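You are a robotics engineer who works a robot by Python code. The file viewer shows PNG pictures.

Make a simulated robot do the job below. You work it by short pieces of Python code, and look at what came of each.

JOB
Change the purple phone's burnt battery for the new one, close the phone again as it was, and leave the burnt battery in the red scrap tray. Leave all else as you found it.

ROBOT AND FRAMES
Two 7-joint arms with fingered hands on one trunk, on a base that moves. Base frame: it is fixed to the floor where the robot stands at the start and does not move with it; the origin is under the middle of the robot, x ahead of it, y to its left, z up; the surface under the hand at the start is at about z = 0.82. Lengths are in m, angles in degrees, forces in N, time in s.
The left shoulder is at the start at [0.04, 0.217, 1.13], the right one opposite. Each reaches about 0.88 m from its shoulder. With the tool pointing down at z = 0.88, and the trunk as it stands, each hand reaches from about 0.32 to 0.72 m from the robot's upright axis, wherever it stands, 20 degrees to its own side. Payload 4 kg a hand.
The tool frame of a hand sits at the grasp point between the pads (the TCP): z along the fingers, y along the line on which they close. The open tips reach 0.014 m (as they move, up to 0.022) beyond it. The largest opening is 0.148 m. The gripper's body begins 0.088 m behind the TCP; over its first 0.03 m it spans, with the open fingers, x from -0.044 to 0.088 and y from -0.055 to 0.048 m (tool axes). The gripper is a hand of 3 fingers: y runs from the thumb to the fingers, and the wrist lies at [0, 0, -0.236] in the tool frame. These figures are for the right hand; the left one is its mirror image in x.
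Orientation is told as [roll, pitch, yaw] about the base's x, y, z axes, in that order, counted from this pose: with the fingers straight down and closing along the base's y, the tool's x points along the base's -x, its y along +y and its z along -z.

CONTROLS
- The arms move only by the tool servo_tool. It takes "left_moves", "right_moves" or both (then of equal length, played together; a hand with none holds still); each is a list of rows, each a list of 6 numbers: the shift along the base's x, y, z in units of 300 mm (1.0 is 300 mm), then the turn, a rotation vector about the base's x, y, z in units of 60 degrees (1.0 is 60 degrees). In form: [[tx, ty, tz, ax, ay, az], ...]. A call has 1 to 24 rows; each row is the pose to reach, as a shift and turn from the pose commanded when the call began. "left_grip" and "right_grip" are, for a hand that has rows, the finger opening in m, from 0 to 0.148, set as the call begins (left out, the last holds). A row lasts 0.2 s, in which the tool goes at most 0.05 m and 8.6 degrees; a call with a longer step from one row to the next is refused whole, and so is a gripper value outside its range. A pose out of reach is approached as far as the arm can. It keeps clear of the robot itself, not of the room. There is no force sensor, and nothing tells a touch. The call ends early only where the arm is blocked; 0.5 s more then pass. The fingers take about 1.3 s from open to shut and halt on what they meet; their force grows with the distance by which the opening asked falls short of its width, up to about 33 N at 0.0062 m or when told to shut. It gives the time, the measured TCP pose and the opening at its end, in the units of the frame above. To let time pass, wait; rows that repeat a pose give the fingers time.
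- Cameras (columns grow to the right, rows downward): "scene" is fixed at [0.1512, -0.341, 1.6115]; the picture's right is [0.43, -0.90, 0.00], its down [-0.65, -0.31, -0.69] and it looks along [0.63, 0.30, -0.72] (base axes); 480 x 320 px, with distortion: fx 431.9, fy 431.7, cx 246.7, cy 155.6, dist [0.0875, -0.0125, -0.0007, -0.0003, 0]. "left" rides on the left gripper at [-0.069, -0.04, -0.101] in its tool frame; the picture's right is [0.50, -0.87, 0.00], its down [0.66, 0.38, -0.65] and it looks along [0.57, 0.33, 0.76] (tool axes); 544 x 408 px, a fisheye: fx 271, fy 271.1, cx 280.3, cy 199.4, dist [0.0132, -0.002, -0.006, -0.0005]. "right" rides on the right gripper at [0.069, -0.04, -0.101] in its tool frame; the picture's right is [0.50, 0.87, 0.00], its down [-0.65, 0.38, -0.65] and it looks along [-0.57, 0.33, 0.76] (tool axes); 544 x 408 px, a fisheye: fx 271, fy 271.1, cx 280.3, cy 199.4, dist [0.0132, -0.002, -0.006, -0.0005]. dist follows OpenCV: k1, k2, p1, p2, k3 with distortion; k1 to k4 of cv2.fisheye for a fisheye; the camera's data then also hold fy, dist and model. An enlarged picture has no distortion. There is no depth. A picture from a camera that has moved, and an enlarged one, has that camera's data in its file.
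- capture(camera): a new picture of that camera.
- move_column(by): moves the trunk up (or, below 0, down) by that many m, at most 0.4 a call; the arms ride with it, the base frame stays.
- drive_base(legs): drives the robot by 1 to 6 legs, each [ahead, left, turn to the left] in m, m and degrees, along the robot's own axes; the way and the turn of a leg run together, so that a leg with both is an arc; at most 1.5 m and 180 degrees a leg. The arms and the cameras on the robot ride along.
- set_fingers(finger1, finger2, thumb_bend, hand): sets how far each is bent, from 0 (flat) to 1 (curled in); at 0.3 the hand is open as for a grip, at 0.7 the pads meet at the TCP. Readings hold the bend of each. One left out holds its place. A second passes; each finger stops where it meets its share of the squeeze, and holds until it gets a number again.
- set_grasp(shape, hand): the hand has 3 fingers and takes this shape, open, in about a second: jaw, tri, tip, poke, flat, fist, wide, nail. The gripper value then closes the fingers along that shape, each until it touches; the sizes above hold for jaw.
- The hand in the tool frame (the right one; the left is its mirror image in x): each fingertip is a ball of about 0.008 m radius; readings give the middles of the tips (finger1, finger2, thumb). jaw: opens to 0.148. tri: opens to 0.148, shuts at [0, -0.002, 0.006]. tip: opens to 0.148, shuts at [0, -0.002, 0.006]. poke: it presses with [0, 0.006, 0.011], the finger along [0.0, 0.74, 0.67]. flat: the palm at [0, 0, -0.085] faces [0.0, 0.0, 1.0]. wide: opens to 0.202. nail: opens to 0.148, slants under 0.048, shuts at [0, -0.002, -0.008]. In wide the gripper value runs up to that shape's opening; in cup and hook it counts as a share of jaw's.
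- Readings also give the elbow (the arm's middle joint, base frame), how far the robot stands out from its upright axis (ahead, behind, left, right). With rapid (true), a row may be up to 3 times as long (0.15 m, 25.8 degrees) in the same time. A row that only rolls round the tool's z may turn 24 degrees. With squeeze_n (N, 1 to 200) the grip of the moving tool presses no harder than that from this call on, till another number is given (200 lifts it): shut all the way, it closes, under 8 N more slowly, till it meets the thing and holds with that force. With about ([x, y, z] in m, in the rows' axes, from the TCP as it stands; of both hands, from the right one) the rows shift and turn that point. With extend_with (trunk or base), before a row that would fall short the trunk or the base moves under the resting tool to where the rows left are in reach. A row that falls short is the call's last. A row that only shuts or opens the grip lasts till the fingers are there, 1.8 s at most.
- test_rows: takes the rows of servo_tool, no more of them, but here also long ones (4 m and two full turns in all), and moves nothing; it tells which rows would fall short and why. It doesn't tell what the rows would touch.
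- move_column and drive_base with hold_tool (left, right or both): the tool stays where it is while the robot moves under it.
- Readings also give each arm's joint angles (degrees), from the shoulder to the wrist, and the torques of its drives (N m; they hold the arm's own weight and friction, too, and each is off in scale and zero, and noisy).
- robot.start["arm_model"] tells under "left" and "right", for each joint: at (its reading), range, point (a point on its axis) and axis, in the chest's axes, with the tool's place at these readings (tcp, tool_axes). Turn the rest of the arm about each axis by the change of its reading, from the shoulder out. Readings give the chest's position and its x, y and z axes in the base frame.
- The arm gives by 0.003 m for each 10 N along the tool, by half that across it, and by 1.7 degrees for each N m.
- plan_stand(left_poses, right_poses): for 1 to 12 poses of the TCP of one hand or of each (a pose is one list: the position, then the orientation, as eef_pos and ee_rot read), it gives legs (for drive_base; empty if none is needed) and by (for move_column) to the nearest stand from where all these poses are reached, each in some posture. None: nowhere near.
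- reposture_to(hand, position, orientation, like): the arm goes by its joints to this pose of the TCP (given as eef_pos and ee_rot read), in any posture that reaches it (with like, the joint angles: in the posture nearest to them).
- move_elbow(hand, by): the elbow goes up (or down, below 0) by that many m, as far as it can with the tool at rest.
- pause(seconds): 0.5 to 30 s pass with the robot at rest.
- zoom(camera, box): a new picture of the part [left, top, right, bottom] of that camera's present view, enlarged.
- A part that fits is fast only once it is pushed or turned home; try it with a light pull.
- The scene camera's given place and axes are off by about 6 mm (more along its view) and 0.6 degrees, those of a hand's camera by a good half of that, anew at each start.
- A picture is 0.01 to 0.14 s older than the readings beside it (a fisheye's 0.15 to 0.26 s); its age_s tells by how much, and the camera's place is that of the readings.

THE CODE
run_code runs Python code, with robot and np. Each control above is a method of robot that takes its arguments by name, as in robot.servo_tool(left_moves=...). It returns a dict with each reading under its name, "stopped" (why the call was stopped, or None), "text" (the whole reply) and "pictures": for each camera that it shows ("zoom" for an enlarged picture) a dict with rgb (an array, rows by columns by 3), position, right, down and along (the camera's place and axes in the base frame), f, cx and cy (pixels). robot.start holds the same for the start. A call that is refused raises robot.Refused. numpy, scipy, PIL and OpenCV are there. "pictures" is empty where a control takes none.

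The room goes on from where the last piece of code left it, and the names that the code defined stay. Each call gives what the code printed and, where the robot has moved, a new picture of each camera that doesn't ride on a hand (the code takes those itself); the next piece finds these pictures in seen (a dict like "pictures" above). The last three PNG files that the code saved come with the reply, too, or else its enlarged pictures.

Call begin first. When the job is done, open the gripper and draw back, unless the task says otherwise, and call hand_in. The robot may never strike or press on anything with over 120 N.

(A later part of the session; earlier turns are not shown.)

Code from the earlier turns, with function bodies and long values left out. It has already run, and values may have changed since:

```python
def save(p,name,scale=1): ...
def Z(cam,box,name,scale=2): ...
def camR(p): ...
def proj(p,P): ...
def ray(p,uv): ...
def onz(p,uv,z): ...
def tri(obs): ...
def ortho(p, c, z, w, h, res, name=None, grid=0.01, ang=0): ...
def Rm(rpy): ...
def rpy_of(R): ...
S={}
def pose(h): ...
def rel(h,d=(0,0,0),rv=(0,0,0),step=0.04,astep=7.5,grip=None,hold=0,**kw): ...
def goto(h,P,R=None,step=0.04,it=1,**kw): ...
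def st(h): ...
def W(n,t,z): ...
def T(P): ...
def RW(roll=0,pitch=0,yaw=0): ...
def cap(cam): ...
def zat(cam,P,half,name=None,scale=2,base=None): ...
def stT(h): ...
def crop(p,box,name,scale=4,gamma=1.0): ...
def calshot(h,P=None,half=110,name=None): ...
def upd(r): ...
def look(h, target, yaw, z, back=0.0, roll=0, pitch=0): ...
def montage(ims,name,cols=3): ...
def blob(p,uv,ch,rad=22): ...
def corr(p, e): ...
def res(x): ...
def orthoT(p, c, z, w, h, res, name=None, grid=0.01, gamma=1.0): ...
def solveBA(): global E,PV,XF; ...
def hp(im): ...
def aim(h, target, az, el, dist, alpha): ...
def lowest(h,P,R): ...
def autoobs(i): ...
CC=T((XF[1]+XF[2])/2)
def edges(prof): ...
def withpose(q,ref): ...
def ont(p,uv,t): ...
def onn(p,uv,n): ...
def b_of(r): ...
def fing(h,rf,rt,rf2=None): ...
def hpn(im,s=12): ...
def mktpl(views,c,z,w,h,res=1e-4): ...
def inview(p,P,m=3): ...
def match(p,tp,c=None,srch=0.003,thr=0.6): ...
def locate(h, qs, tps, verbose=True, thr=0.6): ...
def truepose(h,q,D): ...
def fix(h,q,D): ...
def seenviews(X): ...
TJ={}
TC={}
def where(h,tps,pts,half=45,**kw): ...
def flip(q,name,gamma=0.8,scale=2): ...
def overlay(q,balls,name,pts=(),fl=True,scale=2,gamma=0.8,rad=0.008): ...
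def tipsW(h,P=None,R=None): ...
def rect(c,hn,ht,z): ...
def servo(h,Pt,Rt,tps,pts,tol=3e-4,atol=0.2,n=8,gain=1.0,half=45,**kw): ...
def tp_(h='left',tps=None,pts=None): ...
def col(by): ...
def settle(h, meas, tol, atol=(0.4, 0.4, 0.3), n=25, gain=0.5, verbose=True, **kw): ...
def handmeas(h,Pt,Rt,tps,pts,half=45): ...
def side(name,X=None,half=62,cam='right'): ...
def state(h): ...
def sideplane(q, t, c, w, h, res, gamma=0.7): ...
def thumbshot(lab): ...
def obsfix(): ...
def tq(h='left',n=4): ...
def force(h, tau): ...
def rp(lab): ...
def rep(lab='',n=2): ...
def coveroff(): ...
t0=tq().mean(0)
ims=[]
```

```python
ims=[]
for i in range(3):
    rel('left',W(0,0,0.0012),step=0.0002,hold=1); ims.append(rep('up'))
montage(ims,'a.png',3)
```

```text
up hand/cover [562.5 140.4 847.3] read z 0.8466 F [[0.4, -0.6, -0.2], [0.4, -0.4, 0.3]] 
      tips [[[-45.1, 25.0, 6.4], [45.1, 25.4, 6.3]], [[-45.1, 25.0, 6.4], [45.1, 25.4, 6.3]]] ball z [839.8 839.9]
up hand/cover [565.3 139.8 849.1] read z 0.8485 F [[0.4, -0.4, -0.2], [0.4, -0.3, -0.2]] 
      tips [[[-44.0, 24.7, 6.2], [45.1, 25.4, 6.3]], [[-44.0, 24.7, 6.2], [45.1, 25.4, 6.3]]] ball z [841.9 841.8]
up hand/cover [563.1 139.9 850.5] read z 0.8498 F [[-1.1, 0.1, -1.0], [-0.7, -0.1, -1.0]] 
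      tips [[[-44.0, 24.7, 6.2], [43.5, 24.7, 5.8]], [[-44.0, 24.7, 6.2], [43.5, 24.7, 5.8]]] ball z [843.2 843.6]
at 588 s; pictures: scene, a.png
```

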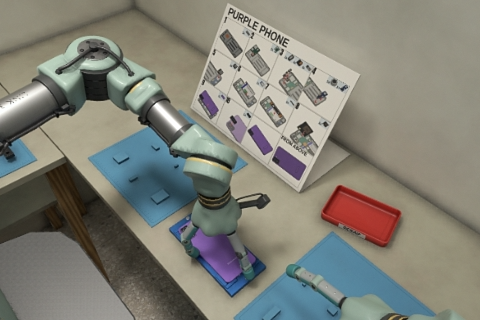

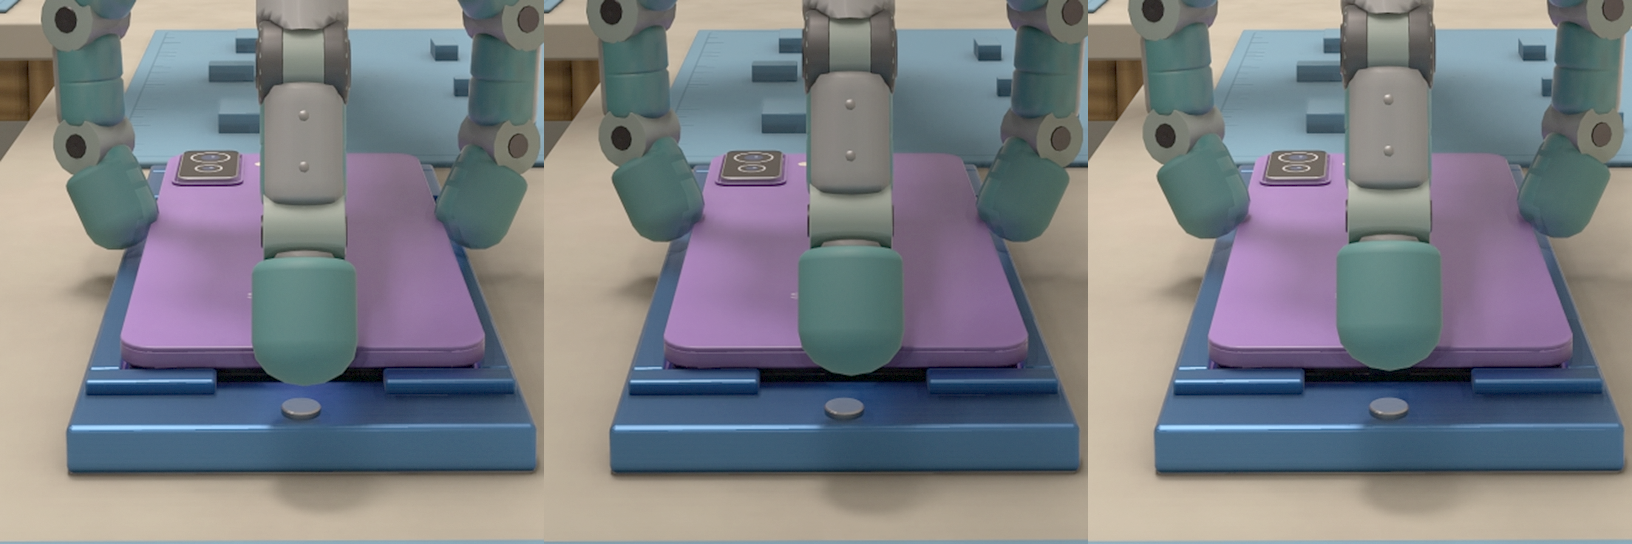

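```python
fing('left',0.056,0.082)
ok,(P,R,D,p,qs)=settle('left',handmeas('left',W(CC[0],0.140,0.8461),RW(-2.5,0,0),TC,[XF[0],XF[3]]),np.array([8e-4,2e-3,3e-4]),gain=0.4,n=25,squeeze_n=6)
t0=tq().mean(0); ims=[]
fing('left',0.040,0.082); ims.append(rep('closed 6N',2))
for sq in (12,20):
    rel('left',squeeze_n=sq); fing('left',0.038 if sq==12 else 0.034,0.082); ims.append(rep('%dN'%sq,2))
montage(ims,'a.png',3)
```

```text
tips [[-49.0, 28.1, 5.8], [49.0, 28.4, 6.7], [-0.2, -85.6, 5.2]] r [56.5 56.6 85.6] [0.44, 0.44, 0.3] 0.1083
0 err [ 0.58  0.82 -2.94] [ 0.04 -0.03 -0.  ] 
11 err [-0.59 -1.02 -0.08] [ 0.01 -0.02  0.04] OK
tips [[-44.7, 25.1, 5.6], [44.4, 24.2, 6.4], [-0.2, -86.1, 5.4]] r [51.3 50.6 86.1] [0.46, 0.46, 0.31] 0.1055
closed 6N hand/cover [564.1 141.3 846.4] read z 0.8467 F [[0.3, -1.1, -0.8], [0.1, -1.3, -1.8]] 
      tips [[[-44.7, 25.1, 5.6], [45.3, 25.5, 5.6]], [[-44.7, 25.1, 5.6], [45.3, 25.5, 5.6]]] ball z [839.6 840. ]
tips [[-44.8, 24.0, 6.3], [45.1, 24.7, 6.0], [-0.2, -86.1, 5.4]] r [50.8 51.4 86.1] [0.47, 0.47, 0.31] 0.1044
12N hand/cover [564.1 141.6 846.4] read z 0.8468 F [[-0.1, -2.3, -1.1], [-0.3, -2.2, -2.2]] 
      tips [[[-44.9, 25.2, 5.3], [45.1, 24.7, 6.0]], [[-44.9, 25.2, 5.3], [45.1, 24.7, 6.0]]] ball z [840.  839.6]
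tips [[-45.3, 23.6, 5.3], [43.8, 23.7, 7.2], [0.2, -84.8, 6.3]] r [51.1 49.8 84.8] [0.47, 0.47, 0.31] 0.1021
20N hand/cover [564.4 139.5 846.7] read z 0.8465 F [[-0.0, -3.5, -2.5], [-0.0, -3.4, -2.5]] 
      tips [[[-45.3, 23.6, 5.3], [43.8, 23.7, 7.2]], [[-45.3, 23.6, 5.3], [43.8, 23.7, 7.2]]] ball z [840.5 838.6]
at 612 s; pictures: scene, a.png
```

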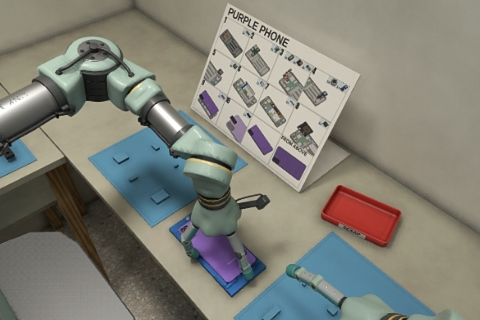

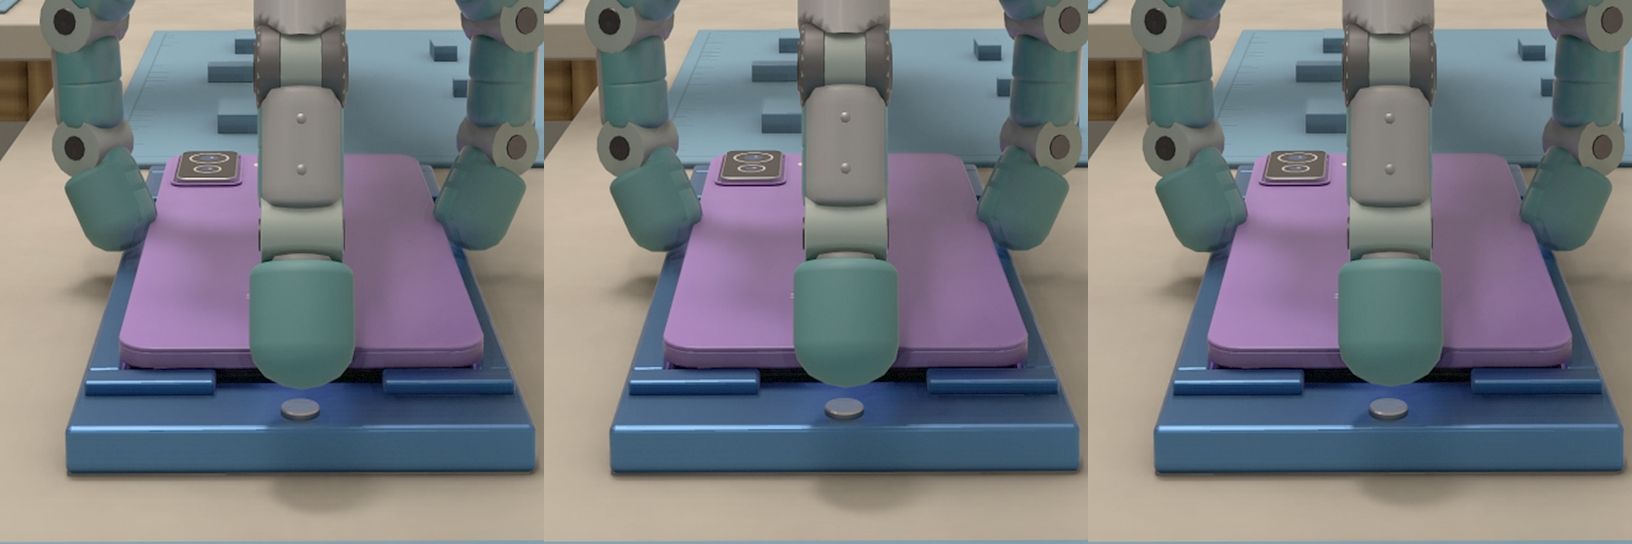

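```python
ims=[]
for sq,r_ in ((27,0.030),(200,0.026)):
    rel('left',squeeze_n=sq); fing('left',r_,0.082); ims.append(rep('%dN'%sq,2))
    if max(abs(S['left_fingertips'][0][0]),abs(S['left_fingertips'][1][0]))<0.043: break
else:
    for i in range(3):
        rel('left',W(0,0,0.0012),step=0.0003,hold=1); ims.append(rep('up'))
montage(ims,'a.png',3)
```

```text
tips [[-43.6, 22.9, 6.5], [43.2, 23.0, 7.8], [0.2, -84.8, 6.3]] r [49.2 48.9 84.8] [0.47, 0.47, 0.31] 0.1013
27N hand/cover [562.1 142.  848.3] read z 0.8474 F [[0.0, -4.9, -4.7], [0.6, -4.6, -5.7]] 
      tips [[[-43.6, 22.9, 6.5], [43.2, 23.0, 7.8]], [[-43.6, 22.9, 6.5], [43.2, 23.0, 7.8]]] ball z [841.  839.6]
tips [[-43.7, 22.4, 7.9], [43.6, 21.7, 8.0], [0.7, -82.6, 5.9]] r [49.1 48.7 82.6] [0.47, 0.47, 0.31] 0.0991
200N hand/cover [562.1 140.6 847.8] read z 0.8489 F [[0.0, -6.3, -5.9], [0.4, -6.0, -6.2]] 
      tips [[[-43.7, 22.4, 7.9], [43.6, 21.7, 8.0]], [[-43.7, 22.4, 7.9], [43.6, 21.7, 8.0]]] ball z [839. 839.]
up hand/cover [561.9 141.  848. ] read z 0.8491 F [[-0.2, -5.0, -3.3], [-0.1, -5.2, -3.7]] 
      tips [[[-43.7, 22.4, 7.9], [44.1, 21.1, 8.3]], [[-43.7, 22.4, 7.9], [44.1, 21.1, 8.3]]] ball z [839.2 838.9]
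up hand/cover [562.2 141.1 853.3] read z 0.853 F [[0.6, -4.7, -7.2], [0.6, -4.9, -7.5]] 
      tips [[[-42.0, 20.5, 8.2], [42.0, 20.1, 7.8]], [[-42.0, 20.5, 8.2], [42.0, 20.1, 7.8]]] ball z [844.2 844.7]
up hand/cover [563.3 141.9 854.5] read z 0.854 F [[0.6, -4.9, -10.0], [0.4, -4.5, -9.2]] 
      tips [[[-40.0, 19.5, 6.7], [40.7, 18.4, 8.5]], [[-40.0, 19.5, 6.7], [40.7, 18.4, 8.5]]] ball z [847.1 845.4]
at 623 s; pictures: scene, a.png
```

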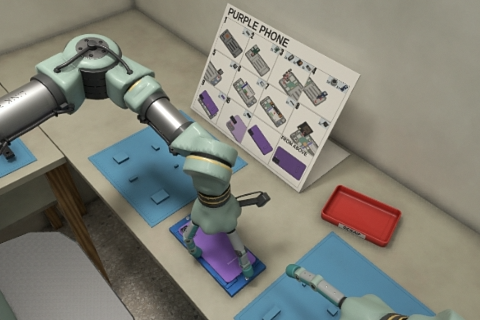

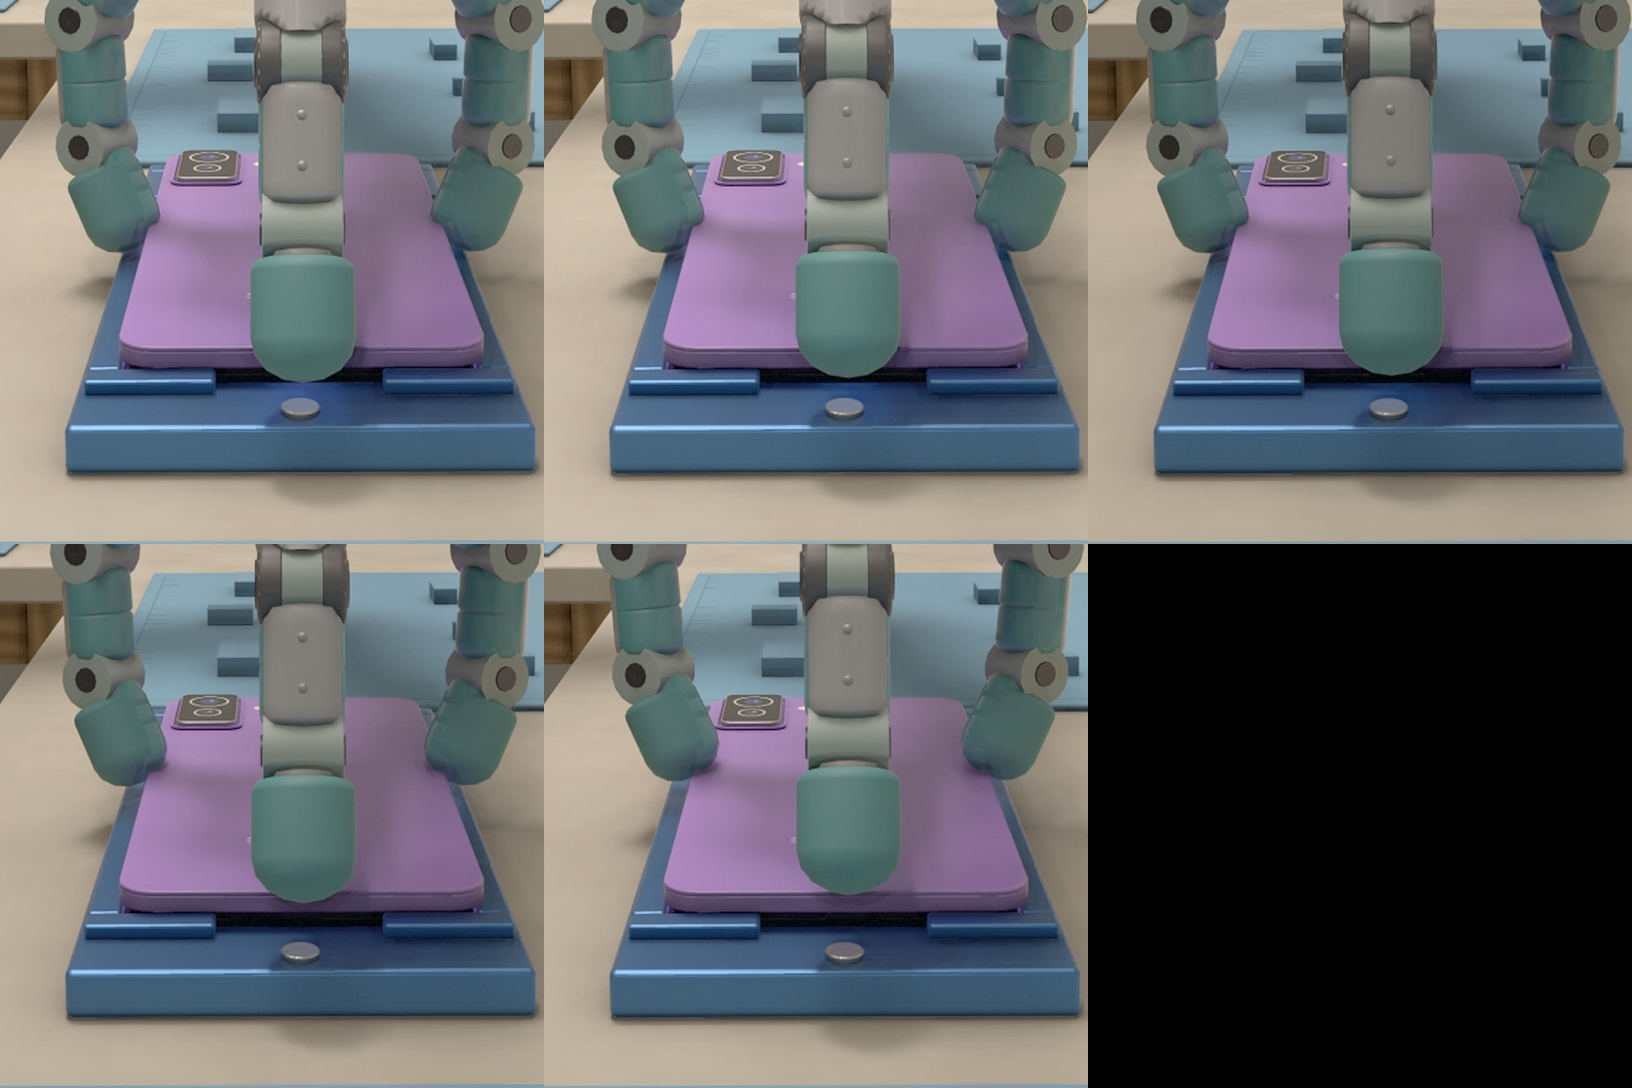

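```python
def pinch(h,rt,steps=((6,0.040),(12,0.037),(20,0.034),(200,0.026))):
    for sq,r_ in steps:
        rel(h,squeeze_n=sq); upd(robot.set_fingers(finger1=float(b_of(r_)),finger2=float(b_of(r_)),hand=h))
fing('left',0.056,0.082)
ok,(P,R,D,p,qs)=settle('left',handmeas('left',W(CC[0],0.134,0.8461),RW(-3,0,0),TC,[XF[0],XF[3]]),np.array([8e-4,2e-3,3e-4]),gain=0.4,n=25,squeeze_n=6)
t0=tq().mean(0); ims=[]
pinch('left',0.082); ims.append(rep('full'))
for i in range(5):
    rel('left',W(0,0.002,0),step=0.0005,hold=1); ims.append(rep('shift'))
    if force('left',np.array(S['left_joint torques'])-t0)[1]>-0.5: break
montage(ims,'a.png',3)
```

```text
tips [[-49.6, 27.6, 6.0], [48.6, 28.1, 5.9], [-0.4, -81.7, 6.3]] r [56.8 56.1 81.7] [0.44, 0.44, 0.32] 0.1059
0 err [-0.2  -6.77 -4.78] [-0.55 -0.25  0.06] 
13 err [-0.13 -0.49 -0.2 ] [-0.06 -0.27 -0.16] OK
full hand/cover [564.2 136.5 847.2] read z 0.8473 F [[0.5, -5.2, -2.4], [0.3, -5.3, -2.4]] 
      tips [[[-46.1, 23.9, 8.5], [47.6, 25.4, 7.2]], [[-46.1, 23.9, 8.5], [47.6, 25.4, 7.2]]] ball z [837.5 839. ]
shift hand/cover [564.4 137.  847.3] read z 0.8473 F [[0.7, -4.1, -1.9], [0.7, -3.7, -2.8]] 
      tips [[[-46.1, 22.9, 8.3], [47.9, 23.4, 8.4]], [[-46.1, 22.9, 8.3], [47.9, 23.4, 8.4]]] ball z [837.8 838. ]
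shift hand/cover [563.8 137.5 846.1] read z 0.8464 F [[0.4, -1.5, -3.0], [0.7, -1.4, -2.8]] 
      tips [[[-46.2, 21.8, 8.3], [47.5, 23.0, 8.9]], [[-46.2, 21.8, 8.3], [47.5, 23.0, 8.9]]] ball z [836.7 836.2]
shift hand/cover [563.9 139.9 847.8] read z 0.8469 F [[0.7, 0.3, -3.8], [0.5, 0.5, -2.4]] 
      tips [[[-46.0, 19.9, 7.1], [48.4, 20.8, 6.4]], [[-46.0, 19.9, 7.1], [48.4, 20.8, 6.4]]] ball z [839.6 840.5]
at 655 s; pictures: scene, a.png
```

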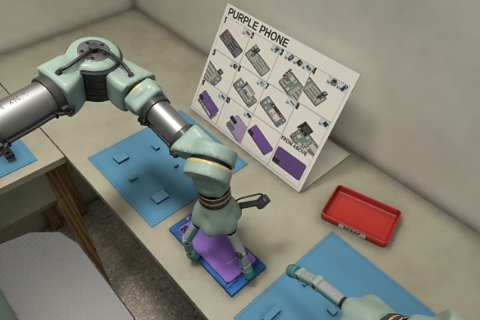

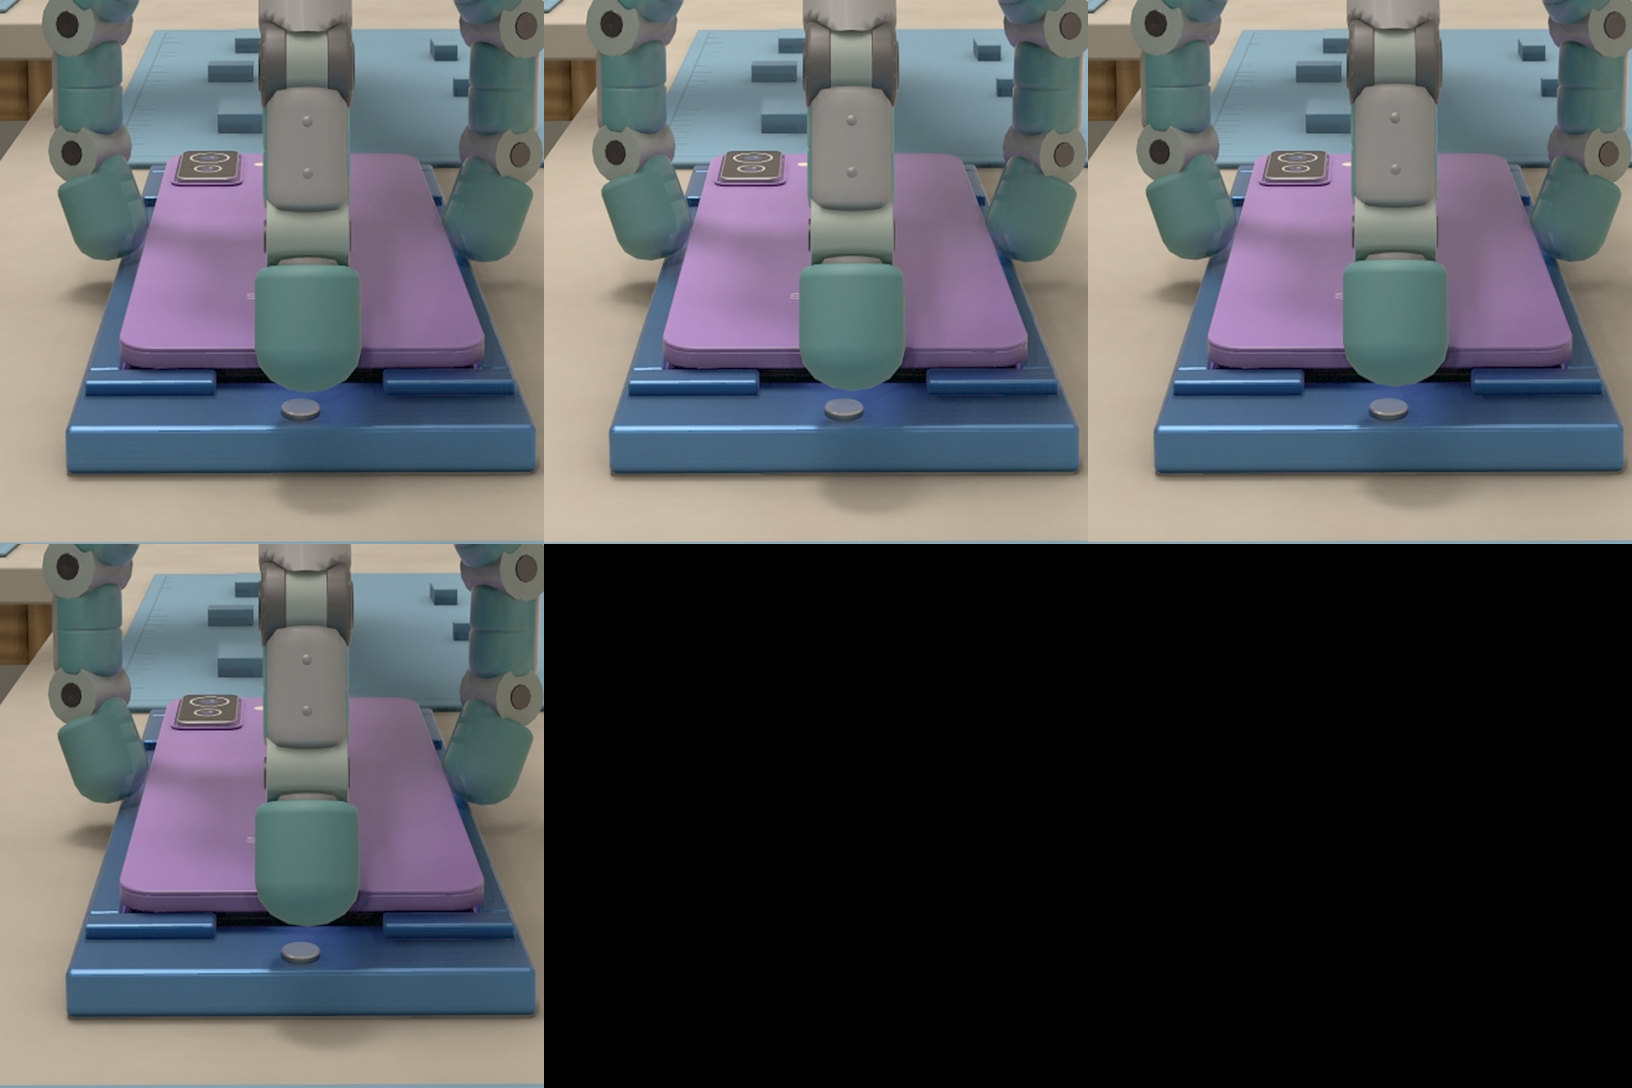

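```python
ims=[]
for i in range(6):
    rel('left',W(0,0,0.0007),step=0.0003,hold=1); ims.append(rep('up'))
    t=np.array(S['left_fingertips'])
    if (t[1,0]-t[0,0])/2<0.043: break
montage(ims,'a.png',3)
```

```text
up hand/cover [564.  139.9 847.8] read z 0.8469 F [[0.4, 0.6, -1.7], [0.8, 0.2, -3.0]] 
      tips [[[-46.0, 19.9, 7.1], [48.4, 20.8, 6.4]], [[-46.0, 19.9, 7.1], [48.4, 20.8, 6.4]]] ball z [839.6 840.5]
up hand/cover [563.6 140.2 847.9] read z 0.847 F [[-0.7, 0.8, -0.4], [-0.4, 1.1, -0.5]] 
      tips [[[-46.0, 19.9, 7.1], [48.1, 21.1, 7.1]], [[-46.0, 19.9, 7.1], [48.1, 21.1, 7.1]]] ball z [839.7 839.9]
up hand/cover [562.9 139.8 848.8] read z 0.8486 F [[-1.0, 1.3, 1.7], [-0.9, 1.3, 1.6]] 
      tips [[[-46.0, 19.9, 7.1], [48.1, 21.1, 7.1]], [[-46.0, 19.9, 7.1], [48.1, 21.1, 7.1]]] ball z [840.5 840.9]
up hand/cover [563.1 139.8 848.8] read z 0.8486 F [[0.6, 0.3, 2.8], [0.6, -0.1, 2.6]] 
      tips [[[-46.0, 19.9, 7.1], [48.1, 21.1, 7.1]], [[-46.0, 19.9, 7.1], [48.1, 21.1, 7.1]]] ball z [840.5 840.8]
up hand/cover [562.6 139.1 848.9] read z 0.8487 F [[-0.3, 1.5, 4.5], [-0.5, 1.7, 5.5]] 
      tips [[[-46.0, 19.9, 7.1], [48.1, 21.1, 7.1]], [[-46.0, 19.9, 7.1], [48.1, 21.1, 7.1]]] ball z [840.5 840.9]
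up hand/cover [563.  142.2 853.6] read z 0.8542 F [[0.6, -1.3, -6.8], [0.2, -1.2, -5.8]] 
      tips [[[-39.9, 18.3, 8.1], [41.6, 18.2, 7.0]], [[-39.9, 18.3, 8.1], [41.6, 18.2, 7.0]]] ball z [844.6 845.6]
at 667 s; pictures: scene, a.png
```

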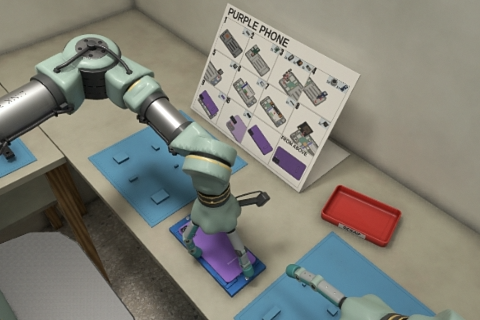

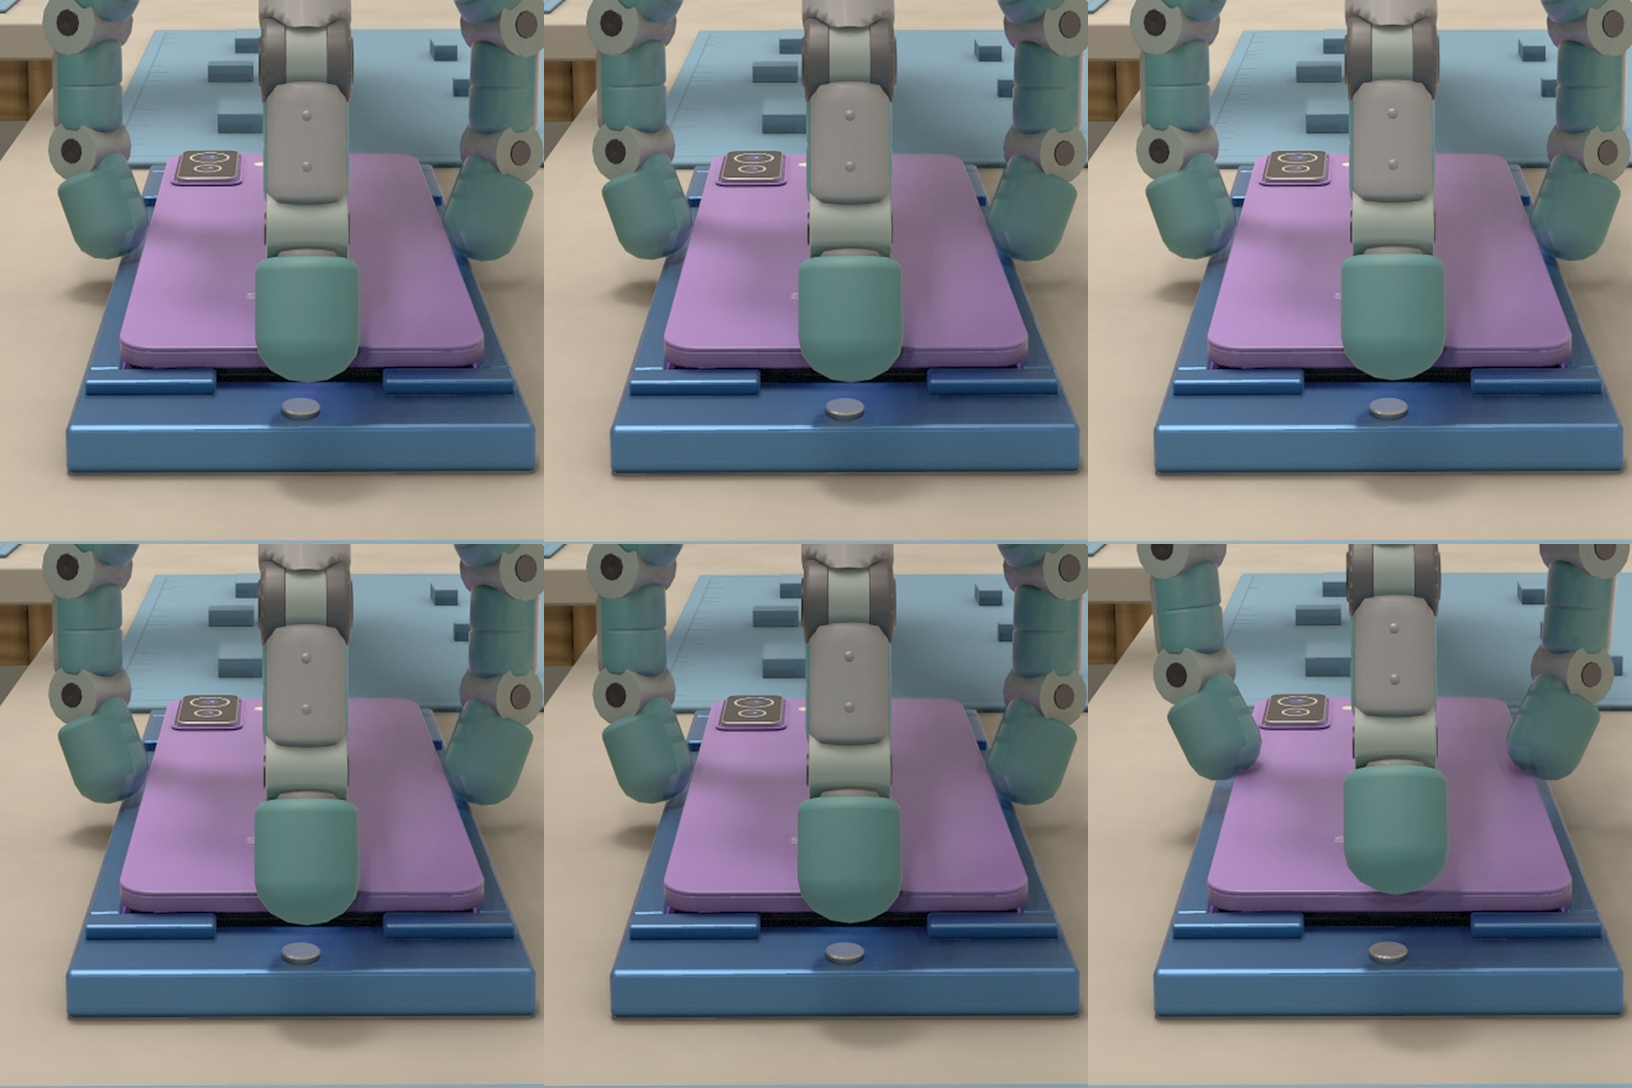

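```python
ims=[]; SC=[]
for z in [0.8485,0.8475,0.8468,0.8461,0.8454,0.8447,0.8438,0.8428,0.841]:
    fing('left',0.060,0.082)
    ok,(P,R,D,p,qs)=settle('left',handmeas('left',W(CC[0],0.138,z+0.001),RW(-5,0,0),TC,[XF[0],XF[3]]),np.array([1e-3,3e-3,4e-4]),gain=0.4,n=10,squeeze_n=6,verbose=False)
    z0=np.mean([T(x)[2] for x in (P+np.array([[-0.045,0.026,0.006],[0.045,0.026,0.006]])@R.T)])
    upd(robot.set_fingers(finger1=float(b_of(0.04)),finger2=float(b_of(0.04)),hand='left')); upd(robot.pause(seconds=1.0))
    t=np.array(S['left_fingertips'])*1000
    print('ball z before %.1f'%(z0*1000),'half span %.1f'%((t[1,0]-t[0,0])/2),t[:2].round(1).tolist())
    q=zat('right',W(CC[0],0.160,0.838),45); ims.append(((np.asarray(q['rgb'])/255.)**0.6*255).astype(np.uint8)[::-1,::-1][100:380])
fing('left',0.060,0.082)
montage(ims,'a.png',3)
```

```text
tips [[-54.5, 31.1, 6.7], [54.0, 31.7, 5.3], [-0.6, -82.2, 6.1]] r [62.7 62.6 82.2] [0.41, 0.41, 0.31] 0.1101
ball z before 841.5 half span 44.5 [[-43.7, 25.4, 6.4], [45.3, 25.4, 5.9]]
tips [[-52.6, 31.9, 5.9], [52.9, 30.0, 6.6], [-0.6, -82.2, 6.1]] r [61.5 60.8 82.2] [0.41, 0.41, 0.32] 0.1096
ball z before 840.2 half span 46.0 [[-46.1, 25.9, 5.7], [46.0, 27.1, 5.7]]
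tips [[-54.3, 30.8, 6.0], [53.8, 30.7, 6.4], [-0.6, -82.2, 6.1]] r [62.4 61.9 82.2] [0.41, 0.41, 0.32] 0.1096
ball z before 839.3 half span 46.4 [[-47.7, 26.0, 6.0], [45.0, 25.8, 5.8]]
tips [[-53.4, 31.4, 6.3], [53.8, 31.2, 5.8], [-0.6, -82.2, 6.1]] r [61.9 62.2 82.2] [0.41, 0.41, 0.32] 0.1104
ball z before 839.9 half span 47.3 [[-46.9, 24.8, 5.9], [47.7, 27.3, 5.4]]
tips [[-53.4, 29.6, 5.6], [52.8, 31.1, 5.7], [-0.6, -82.2, 6.1]] r [61.1 61.3 82.2] [0.41, 0.41, 0.32] 0.1096
ball z before 839.5 half span 46.9 [[-45.8, 26.0, 6.2], [48.1, 26.7, 6.2]]
tips [[-54.1, 30.8, 5.4], [54.7, 31.2, 6.0], [-0.6, -82.2, 6.1]] r [62.3 63.  82.2] [0.41, 0.41, 0.32] 0.1098
ball z before 837.2 half span 47.6 [[-47.2, 26.0, 6.4], [48.1, 27.0, 5.9]]
tips [[-52.9, 30.4, 5.5], [54.3, 31.1, 5.2], [-0.6, -82.2, 6.1]] r [61.  62.6 82.2] [0.41, 0.41, 0.32] 0.1094
ball z before 836.5 half span 47.8 [[-47.1, 26.8, 6.1], [48.6, 27.7, 6.7]]
tips [[-52.5, 30.8, 5.5], [53.8, 32.2, 6.5], [-0.6, -82.2, 6.1]] r [60.9 62.7 82.2] [0.41, 0.41, 0.31] 0.1097
ball z before 835.7 half span 48.9 [[-48.5, 26.8, 5.8], [49.2, 28.5, 4.4]]
tips [[-54.4, 30.8, 5.7], [52.9, 31.1, 5.9], [-0.6, -82.2, 6.1]] r [62.5 61.4 82.2] [0.41, 0.41, 0.31] 0.1099
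ball z before 833.7 half span 50.9 [[-49.6, 27.7, 6.2], [52.1, 28.6, 4.2]]
tips [[-54.1, 30.7, 6.2], [54.1, 30.9, 4.8], [-0.6, -82.2, 6.1]] r [62.2 62.3 82.2] [0.41, 0.4, 0.31] 0.1097
at 751 s; pictures: scene, a.png
```

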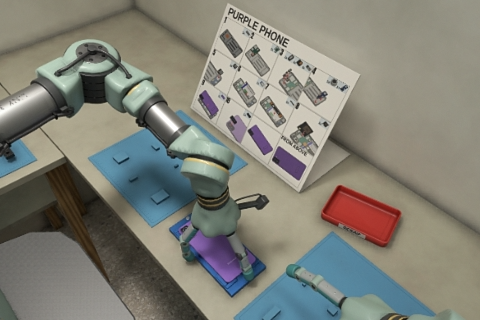

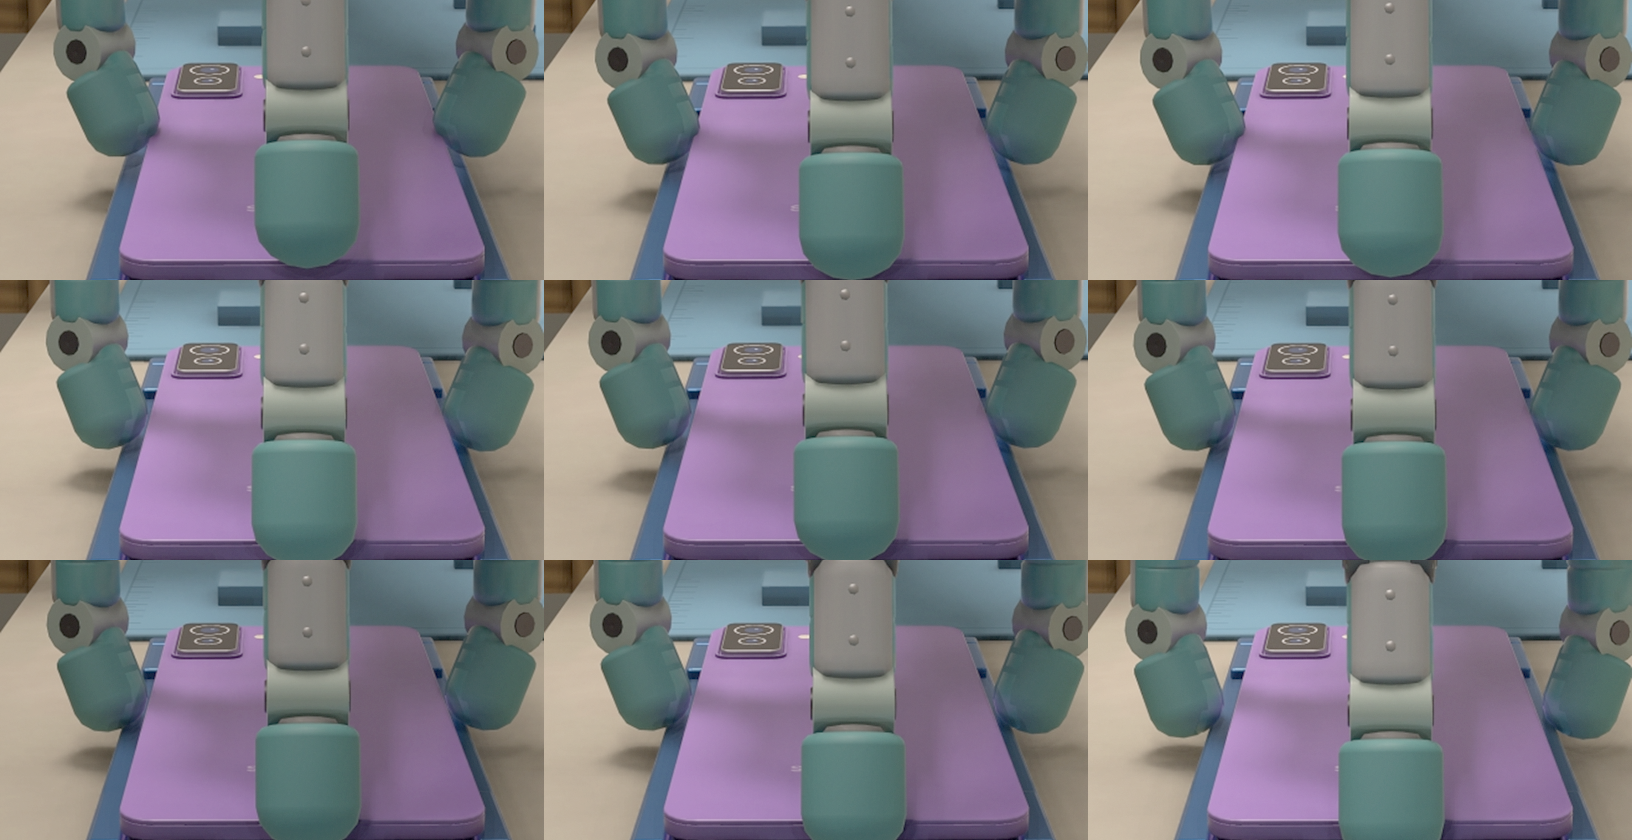

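```python
rel('left',W(0,0,0.05),step=0.01)
goto('left',W(0.540,CC[1],0.90),RW(0,0,90)); fing('left',0.052,0.074)
goto('left',W(0.540,CC[1],0.853),RW(0,0,90),step=0.02); upd(robot.pause(seconds=0.5))
ok,(P,R,D,p,qs)=settle('left',handmeas('left',W(0.5397,CC[1],0.8438),RW(0,0,90),TC,[XF[0],XF[3]]),np.array([8e-4,1.5e-3,3.5e-4]),gain=0.4,n=25,squeeze_n=6)
t0=tq().mean(0); ims=[]
def rep(lab='',n=2):
    o=[]
    for i in range(n): upd(robot.pause(seconds=0.5)); o.append(force('left',np.array(S['left_joint torques'])-t0).round(1).tolist())
    p=cap('left'); qs=[zat('left',X,45,base=p) for X in (XF[0],XF[3])]; D=locate('left',qs,TC,verbose=False); P,R=truepose('left',p,D)
    tw=np.array([T(x) for x in tipsW('left',P,R)])*1000
    print(lab,'hand/cover',(T(P)*1000).round(1),'read',(T(pose('left')[0])*1000).round(1),'F',o,'\n      tips',(np.array(S['left_fingertips'])*1000).round(1).tolist(),'n',tw[:,0].round(1),'z',tw[:,2].round(1))
    q=zat('right',W(CC[0],0.130,0.838),47); return ((np.asarray(q['rgb'])/255.)**0.6*255).astype(np.uint8)[::-1,::-1]
for sq,rf,rt in ((6,0.038,0.064),(12,0.034,0.060),(20,0.030,0.058)):
    rel('left',squeeze_n=sq); upd(robot.set_fingers(finger1=float(b_of(rf)),finger2=float(b_of(rf)),thumb_bend=float(b_of(rt)),hand='left')); ims.append(rep('%dN'%sq))
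montage(ims,'a.png',3)
```

```text
tips [[-45.8, 26.4, 5.7], [46.3, 26.5, 6.3], [0.1, -78.3, 6.3]] r [52.9 53.3 78.3] [0.45, 0.46, 0.34] 0.0996
0 err [ -0.88   0.36 -10.47] [ 0.04 -0.02  0.03] 
17 err [ 0.48  1.15 -0.2 ] [ 0.01 -0.02  0.21] OK
6N hand/cover [541.4 153.6 843.4] read [540.9 152.8 844.4] F [[-1.8, -1.8, -2.0], [-1.8, -1.9, -1.2]] 
      tips [[-43.4, 26.4, 4.7], [45.1, 28.1, 6.7], [0.2, -69.6, 5.9]] n [514.9 513.4 611. ] z [839.1 836.3 837.6]
12N hand/cover [544.2 153.4 843.6] read [543.6 153.  844.1] F [[-4.4, -2.5, -1.9], [-4.7, -2.5, -2.3]] 
      tips [[-41.7, 26.1, 6.2], [41.8, 29.0, 5.8], [0.3, -63.3, 6.6]] n [518.3 515.1 607.5] z [837.5 837.4 837.2]
20N hand/cover [544.1 153.1 842.8] read [543.4 153.1 844.3] F [[-5.7, -2.4, -5.1], [-5.8, -2.5, -4.5]] 
      tips [[-40.5, 25.6, 7.2], [39.2, 29.1, 6.8], [0.8, -63.0, 4.7]] n [518.5 515.1 607.1] z [836.  835.5 838.3]
at 791 s; pictures: scene, a.png
```

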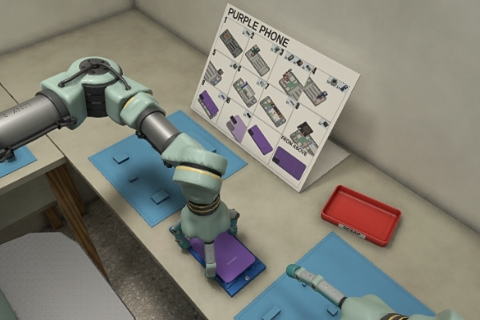

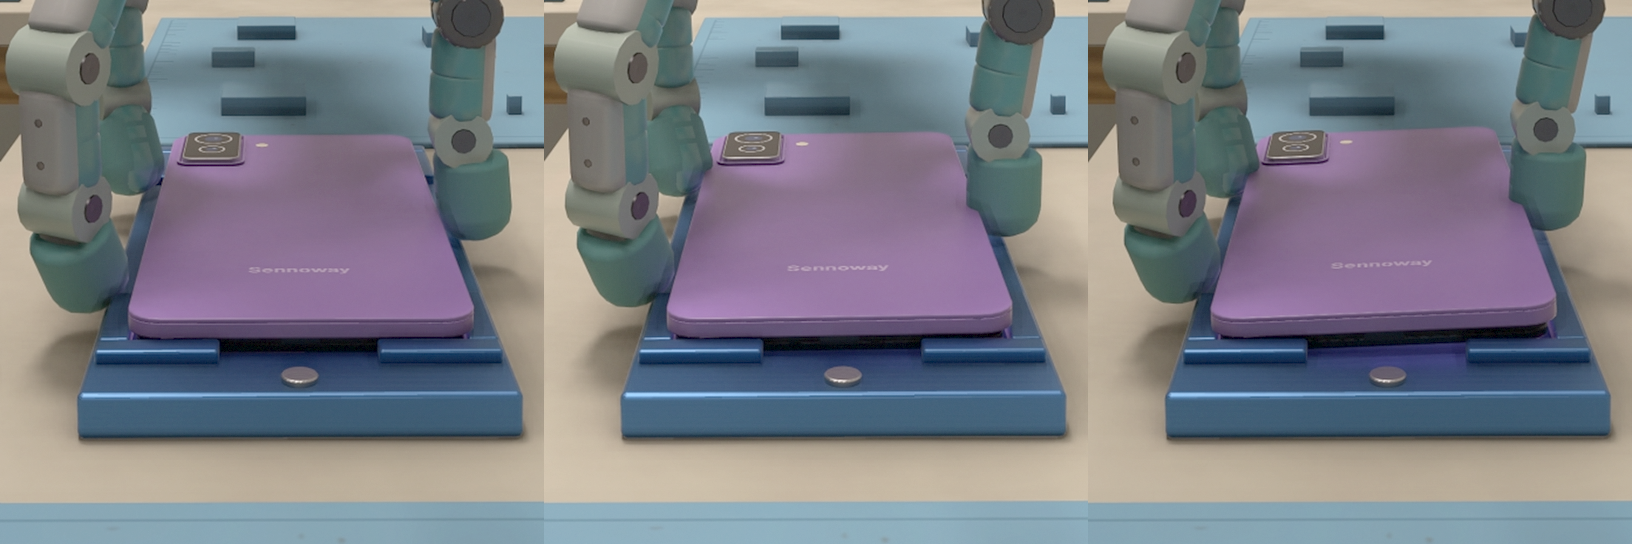

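```python
ims=[]
rel('left',W(0.002,0,0),step=0.0005,hold=1); ims.append(rep('shift'))
rel('left',W(0.0015,0.001,0),step=0.0005,hold=1); ims.append(rep('shift'))
for i in range(3):
    rel('left',W(0,0,0.001),step=0.0003,hold=1); ims.append(rep('up'))
montage(ims,'a.png',3)
```

```text
shift hand/cover [544.4 153.1 842.9] read [543.7 153.2 844.3] F [[-4.3, -2.4, -2.7], [-4.3, -2.5, -2.9]] 
      tips [[-40.5, 25.6, 7.2], [39.6, 29.4, 6.8], [-0.3, -62.6, 4.8]] n [518.8 515.1 607.1] z [836.1 835.6 838.2]
shift hand/cover [545.4 153.1 845.3] read [545.3 152.7 845.5] F [[-2.4, -1.3, -3.6], [-2.3, -1.0, -2.9]] 
      tips [[-40.9, 27.1, 7.4], [40.2, 31.0, 6.7], [0.4, -61.0, 4.9]] n [518.3 514.4 606.4] z [838.3 838.2 840.3]
up hand/cover [545.5 153.2 845.3] read [545.3 152.8 845.6] F [[-2.3, -0.3, -0.9], [-2.4, -0.5, -0.5]] 
      tips [[-40.9, 27.1, 7.4], [40.2, 31.0, 6.7], [0.4, -61.0, 4.9]] n [518.4 514.5 606.5] z [838.3 838.2 840.4]
up hand/cover [545.3 153.3 845.4] read [545.1 152.9 845.7] F [[-4.4, 0.2, 1.3], [-4.2, 0.3, -0.5]] 
      tips [[-40.9, 27.1, 7.4], [40.2, 31.0, 6.7], [0.4, -61.0, 4.9]] n [518.2 514.2 606.3] z [838.5 838.3 840.4]
up hand/cover [546.  153.7 845.7] read [546.1 153.7 846.7] F [[-0.4, -1.1, 2.6], [-3.7, -0.7, 3.7]] 
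      tips [[-38.4, 26.4, 5.9], [40.4, 31.1, 6.2], [0.1, -60.2, 7.3]] n [519.6 514.8 606.2] z [840.2 839.2 838.4]
at 802 s; pictures: scene, a.png
```

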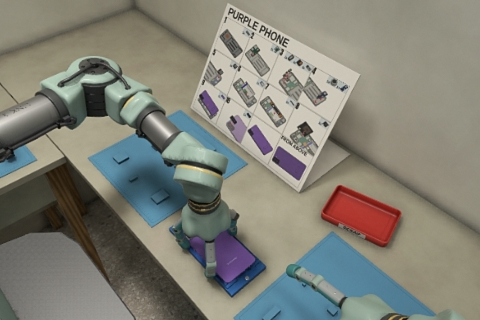

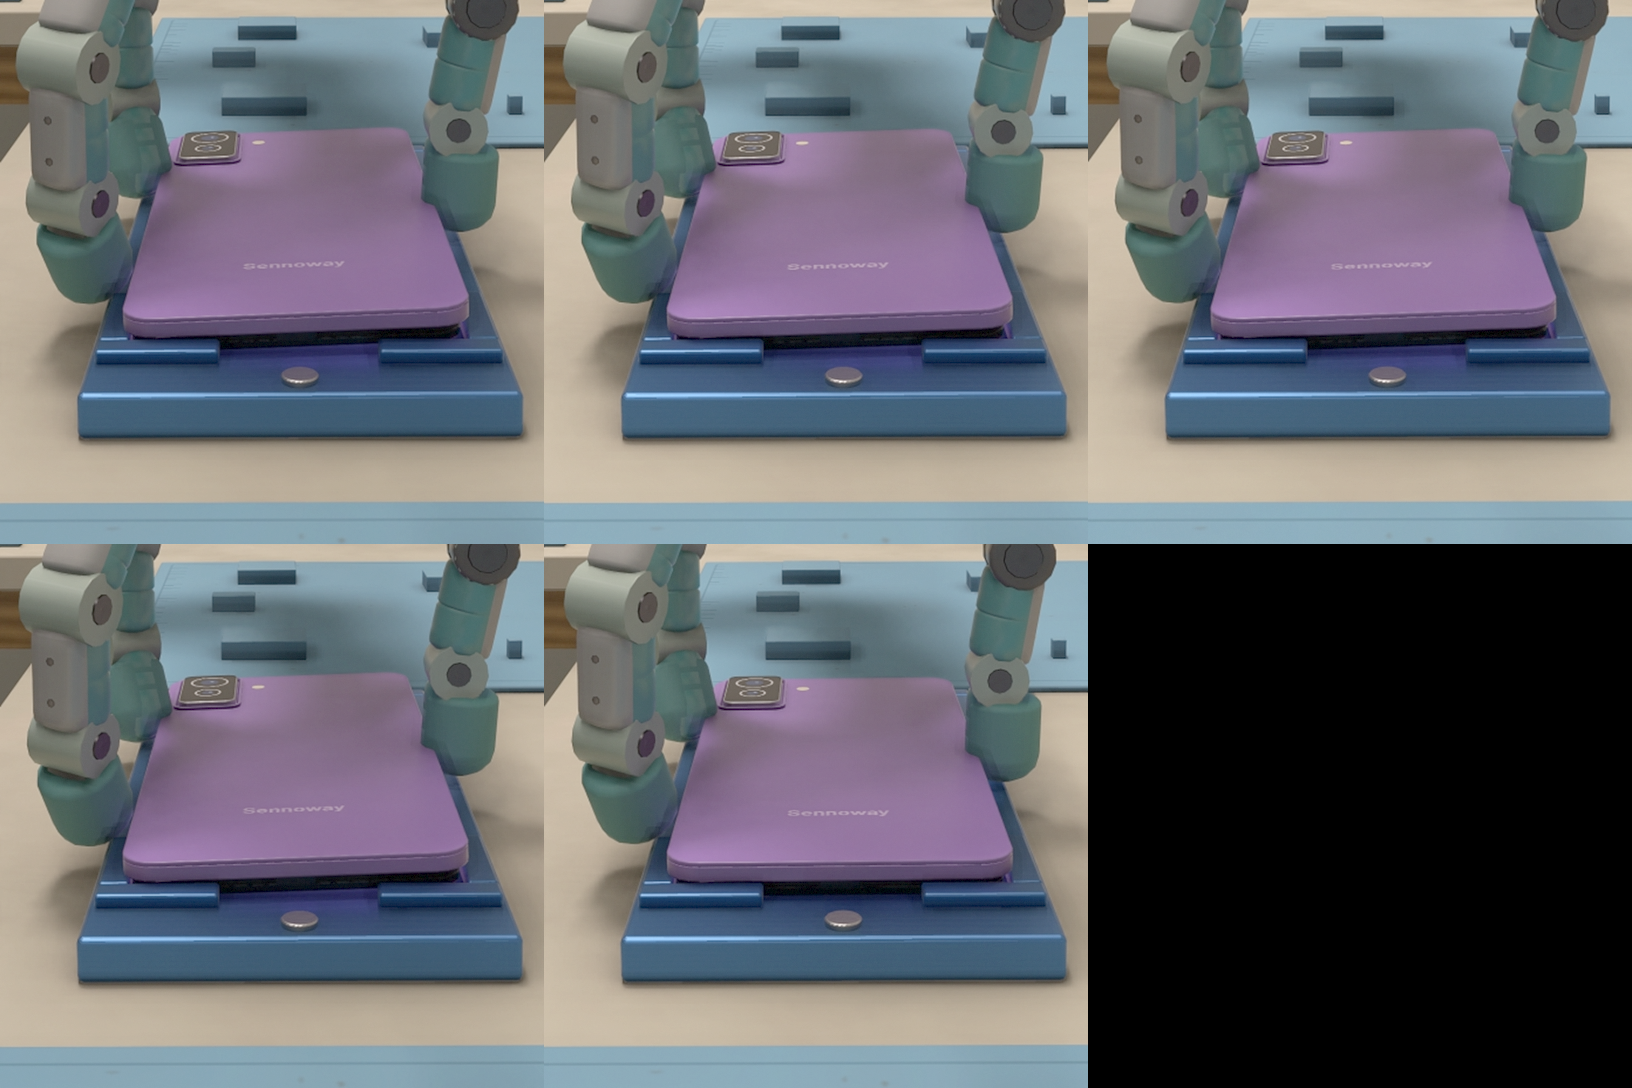

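```python
ims=[]
for i in range(3):
    rel('left',W(0,0,0.001),step=0.0003,hold=1); ims.append(rep('up'))
    if pose('left')[0][2]>0.8495: break
montage(ims,'a.png',3)
```

```text
up hand/cover [548.5 154.3 848.2] read [546.6 154.  848.8] F [[-3.2, 0.0, -2.3], [-3.5, -0.3, -1.8]] 
      tips [[-38.2, 26.0, 6.7], [37.8, 26.3, 6.8], [0.6, -60.6, 5.1]] n [522.3 522.4 609.1] z [841.5 841.2 843.1]
up hand/cover [548.5 154.3 848.1] read [546.6 154.  848.8] F [[-3.1, 0.2, -2.8], [-3.4, -0.1, -3.1]] 
      tips [[-38.2, 26.0, 6.7], [37.8, 26.3, 6.8], [0.6, -60.6, 5.1]] n [522.3 522.4 609.1] z [841.5 841.2 843.1]
up hand/cover [545.9 152.8 849.3] read [544.9 153.1 849.5] F [[-4.3, 0.1, -2.2], [-4.2, 0.6, -2.4]] 
      tips [[-39.0, 25.1, 6.7], [36.7, 24.4, 6.8], [0.6, -60.6, 5.1]] n [520.6 521.7 606.5] z [842.6 842.4 844.2]
at 809 s; pictures: scene, a.png
```

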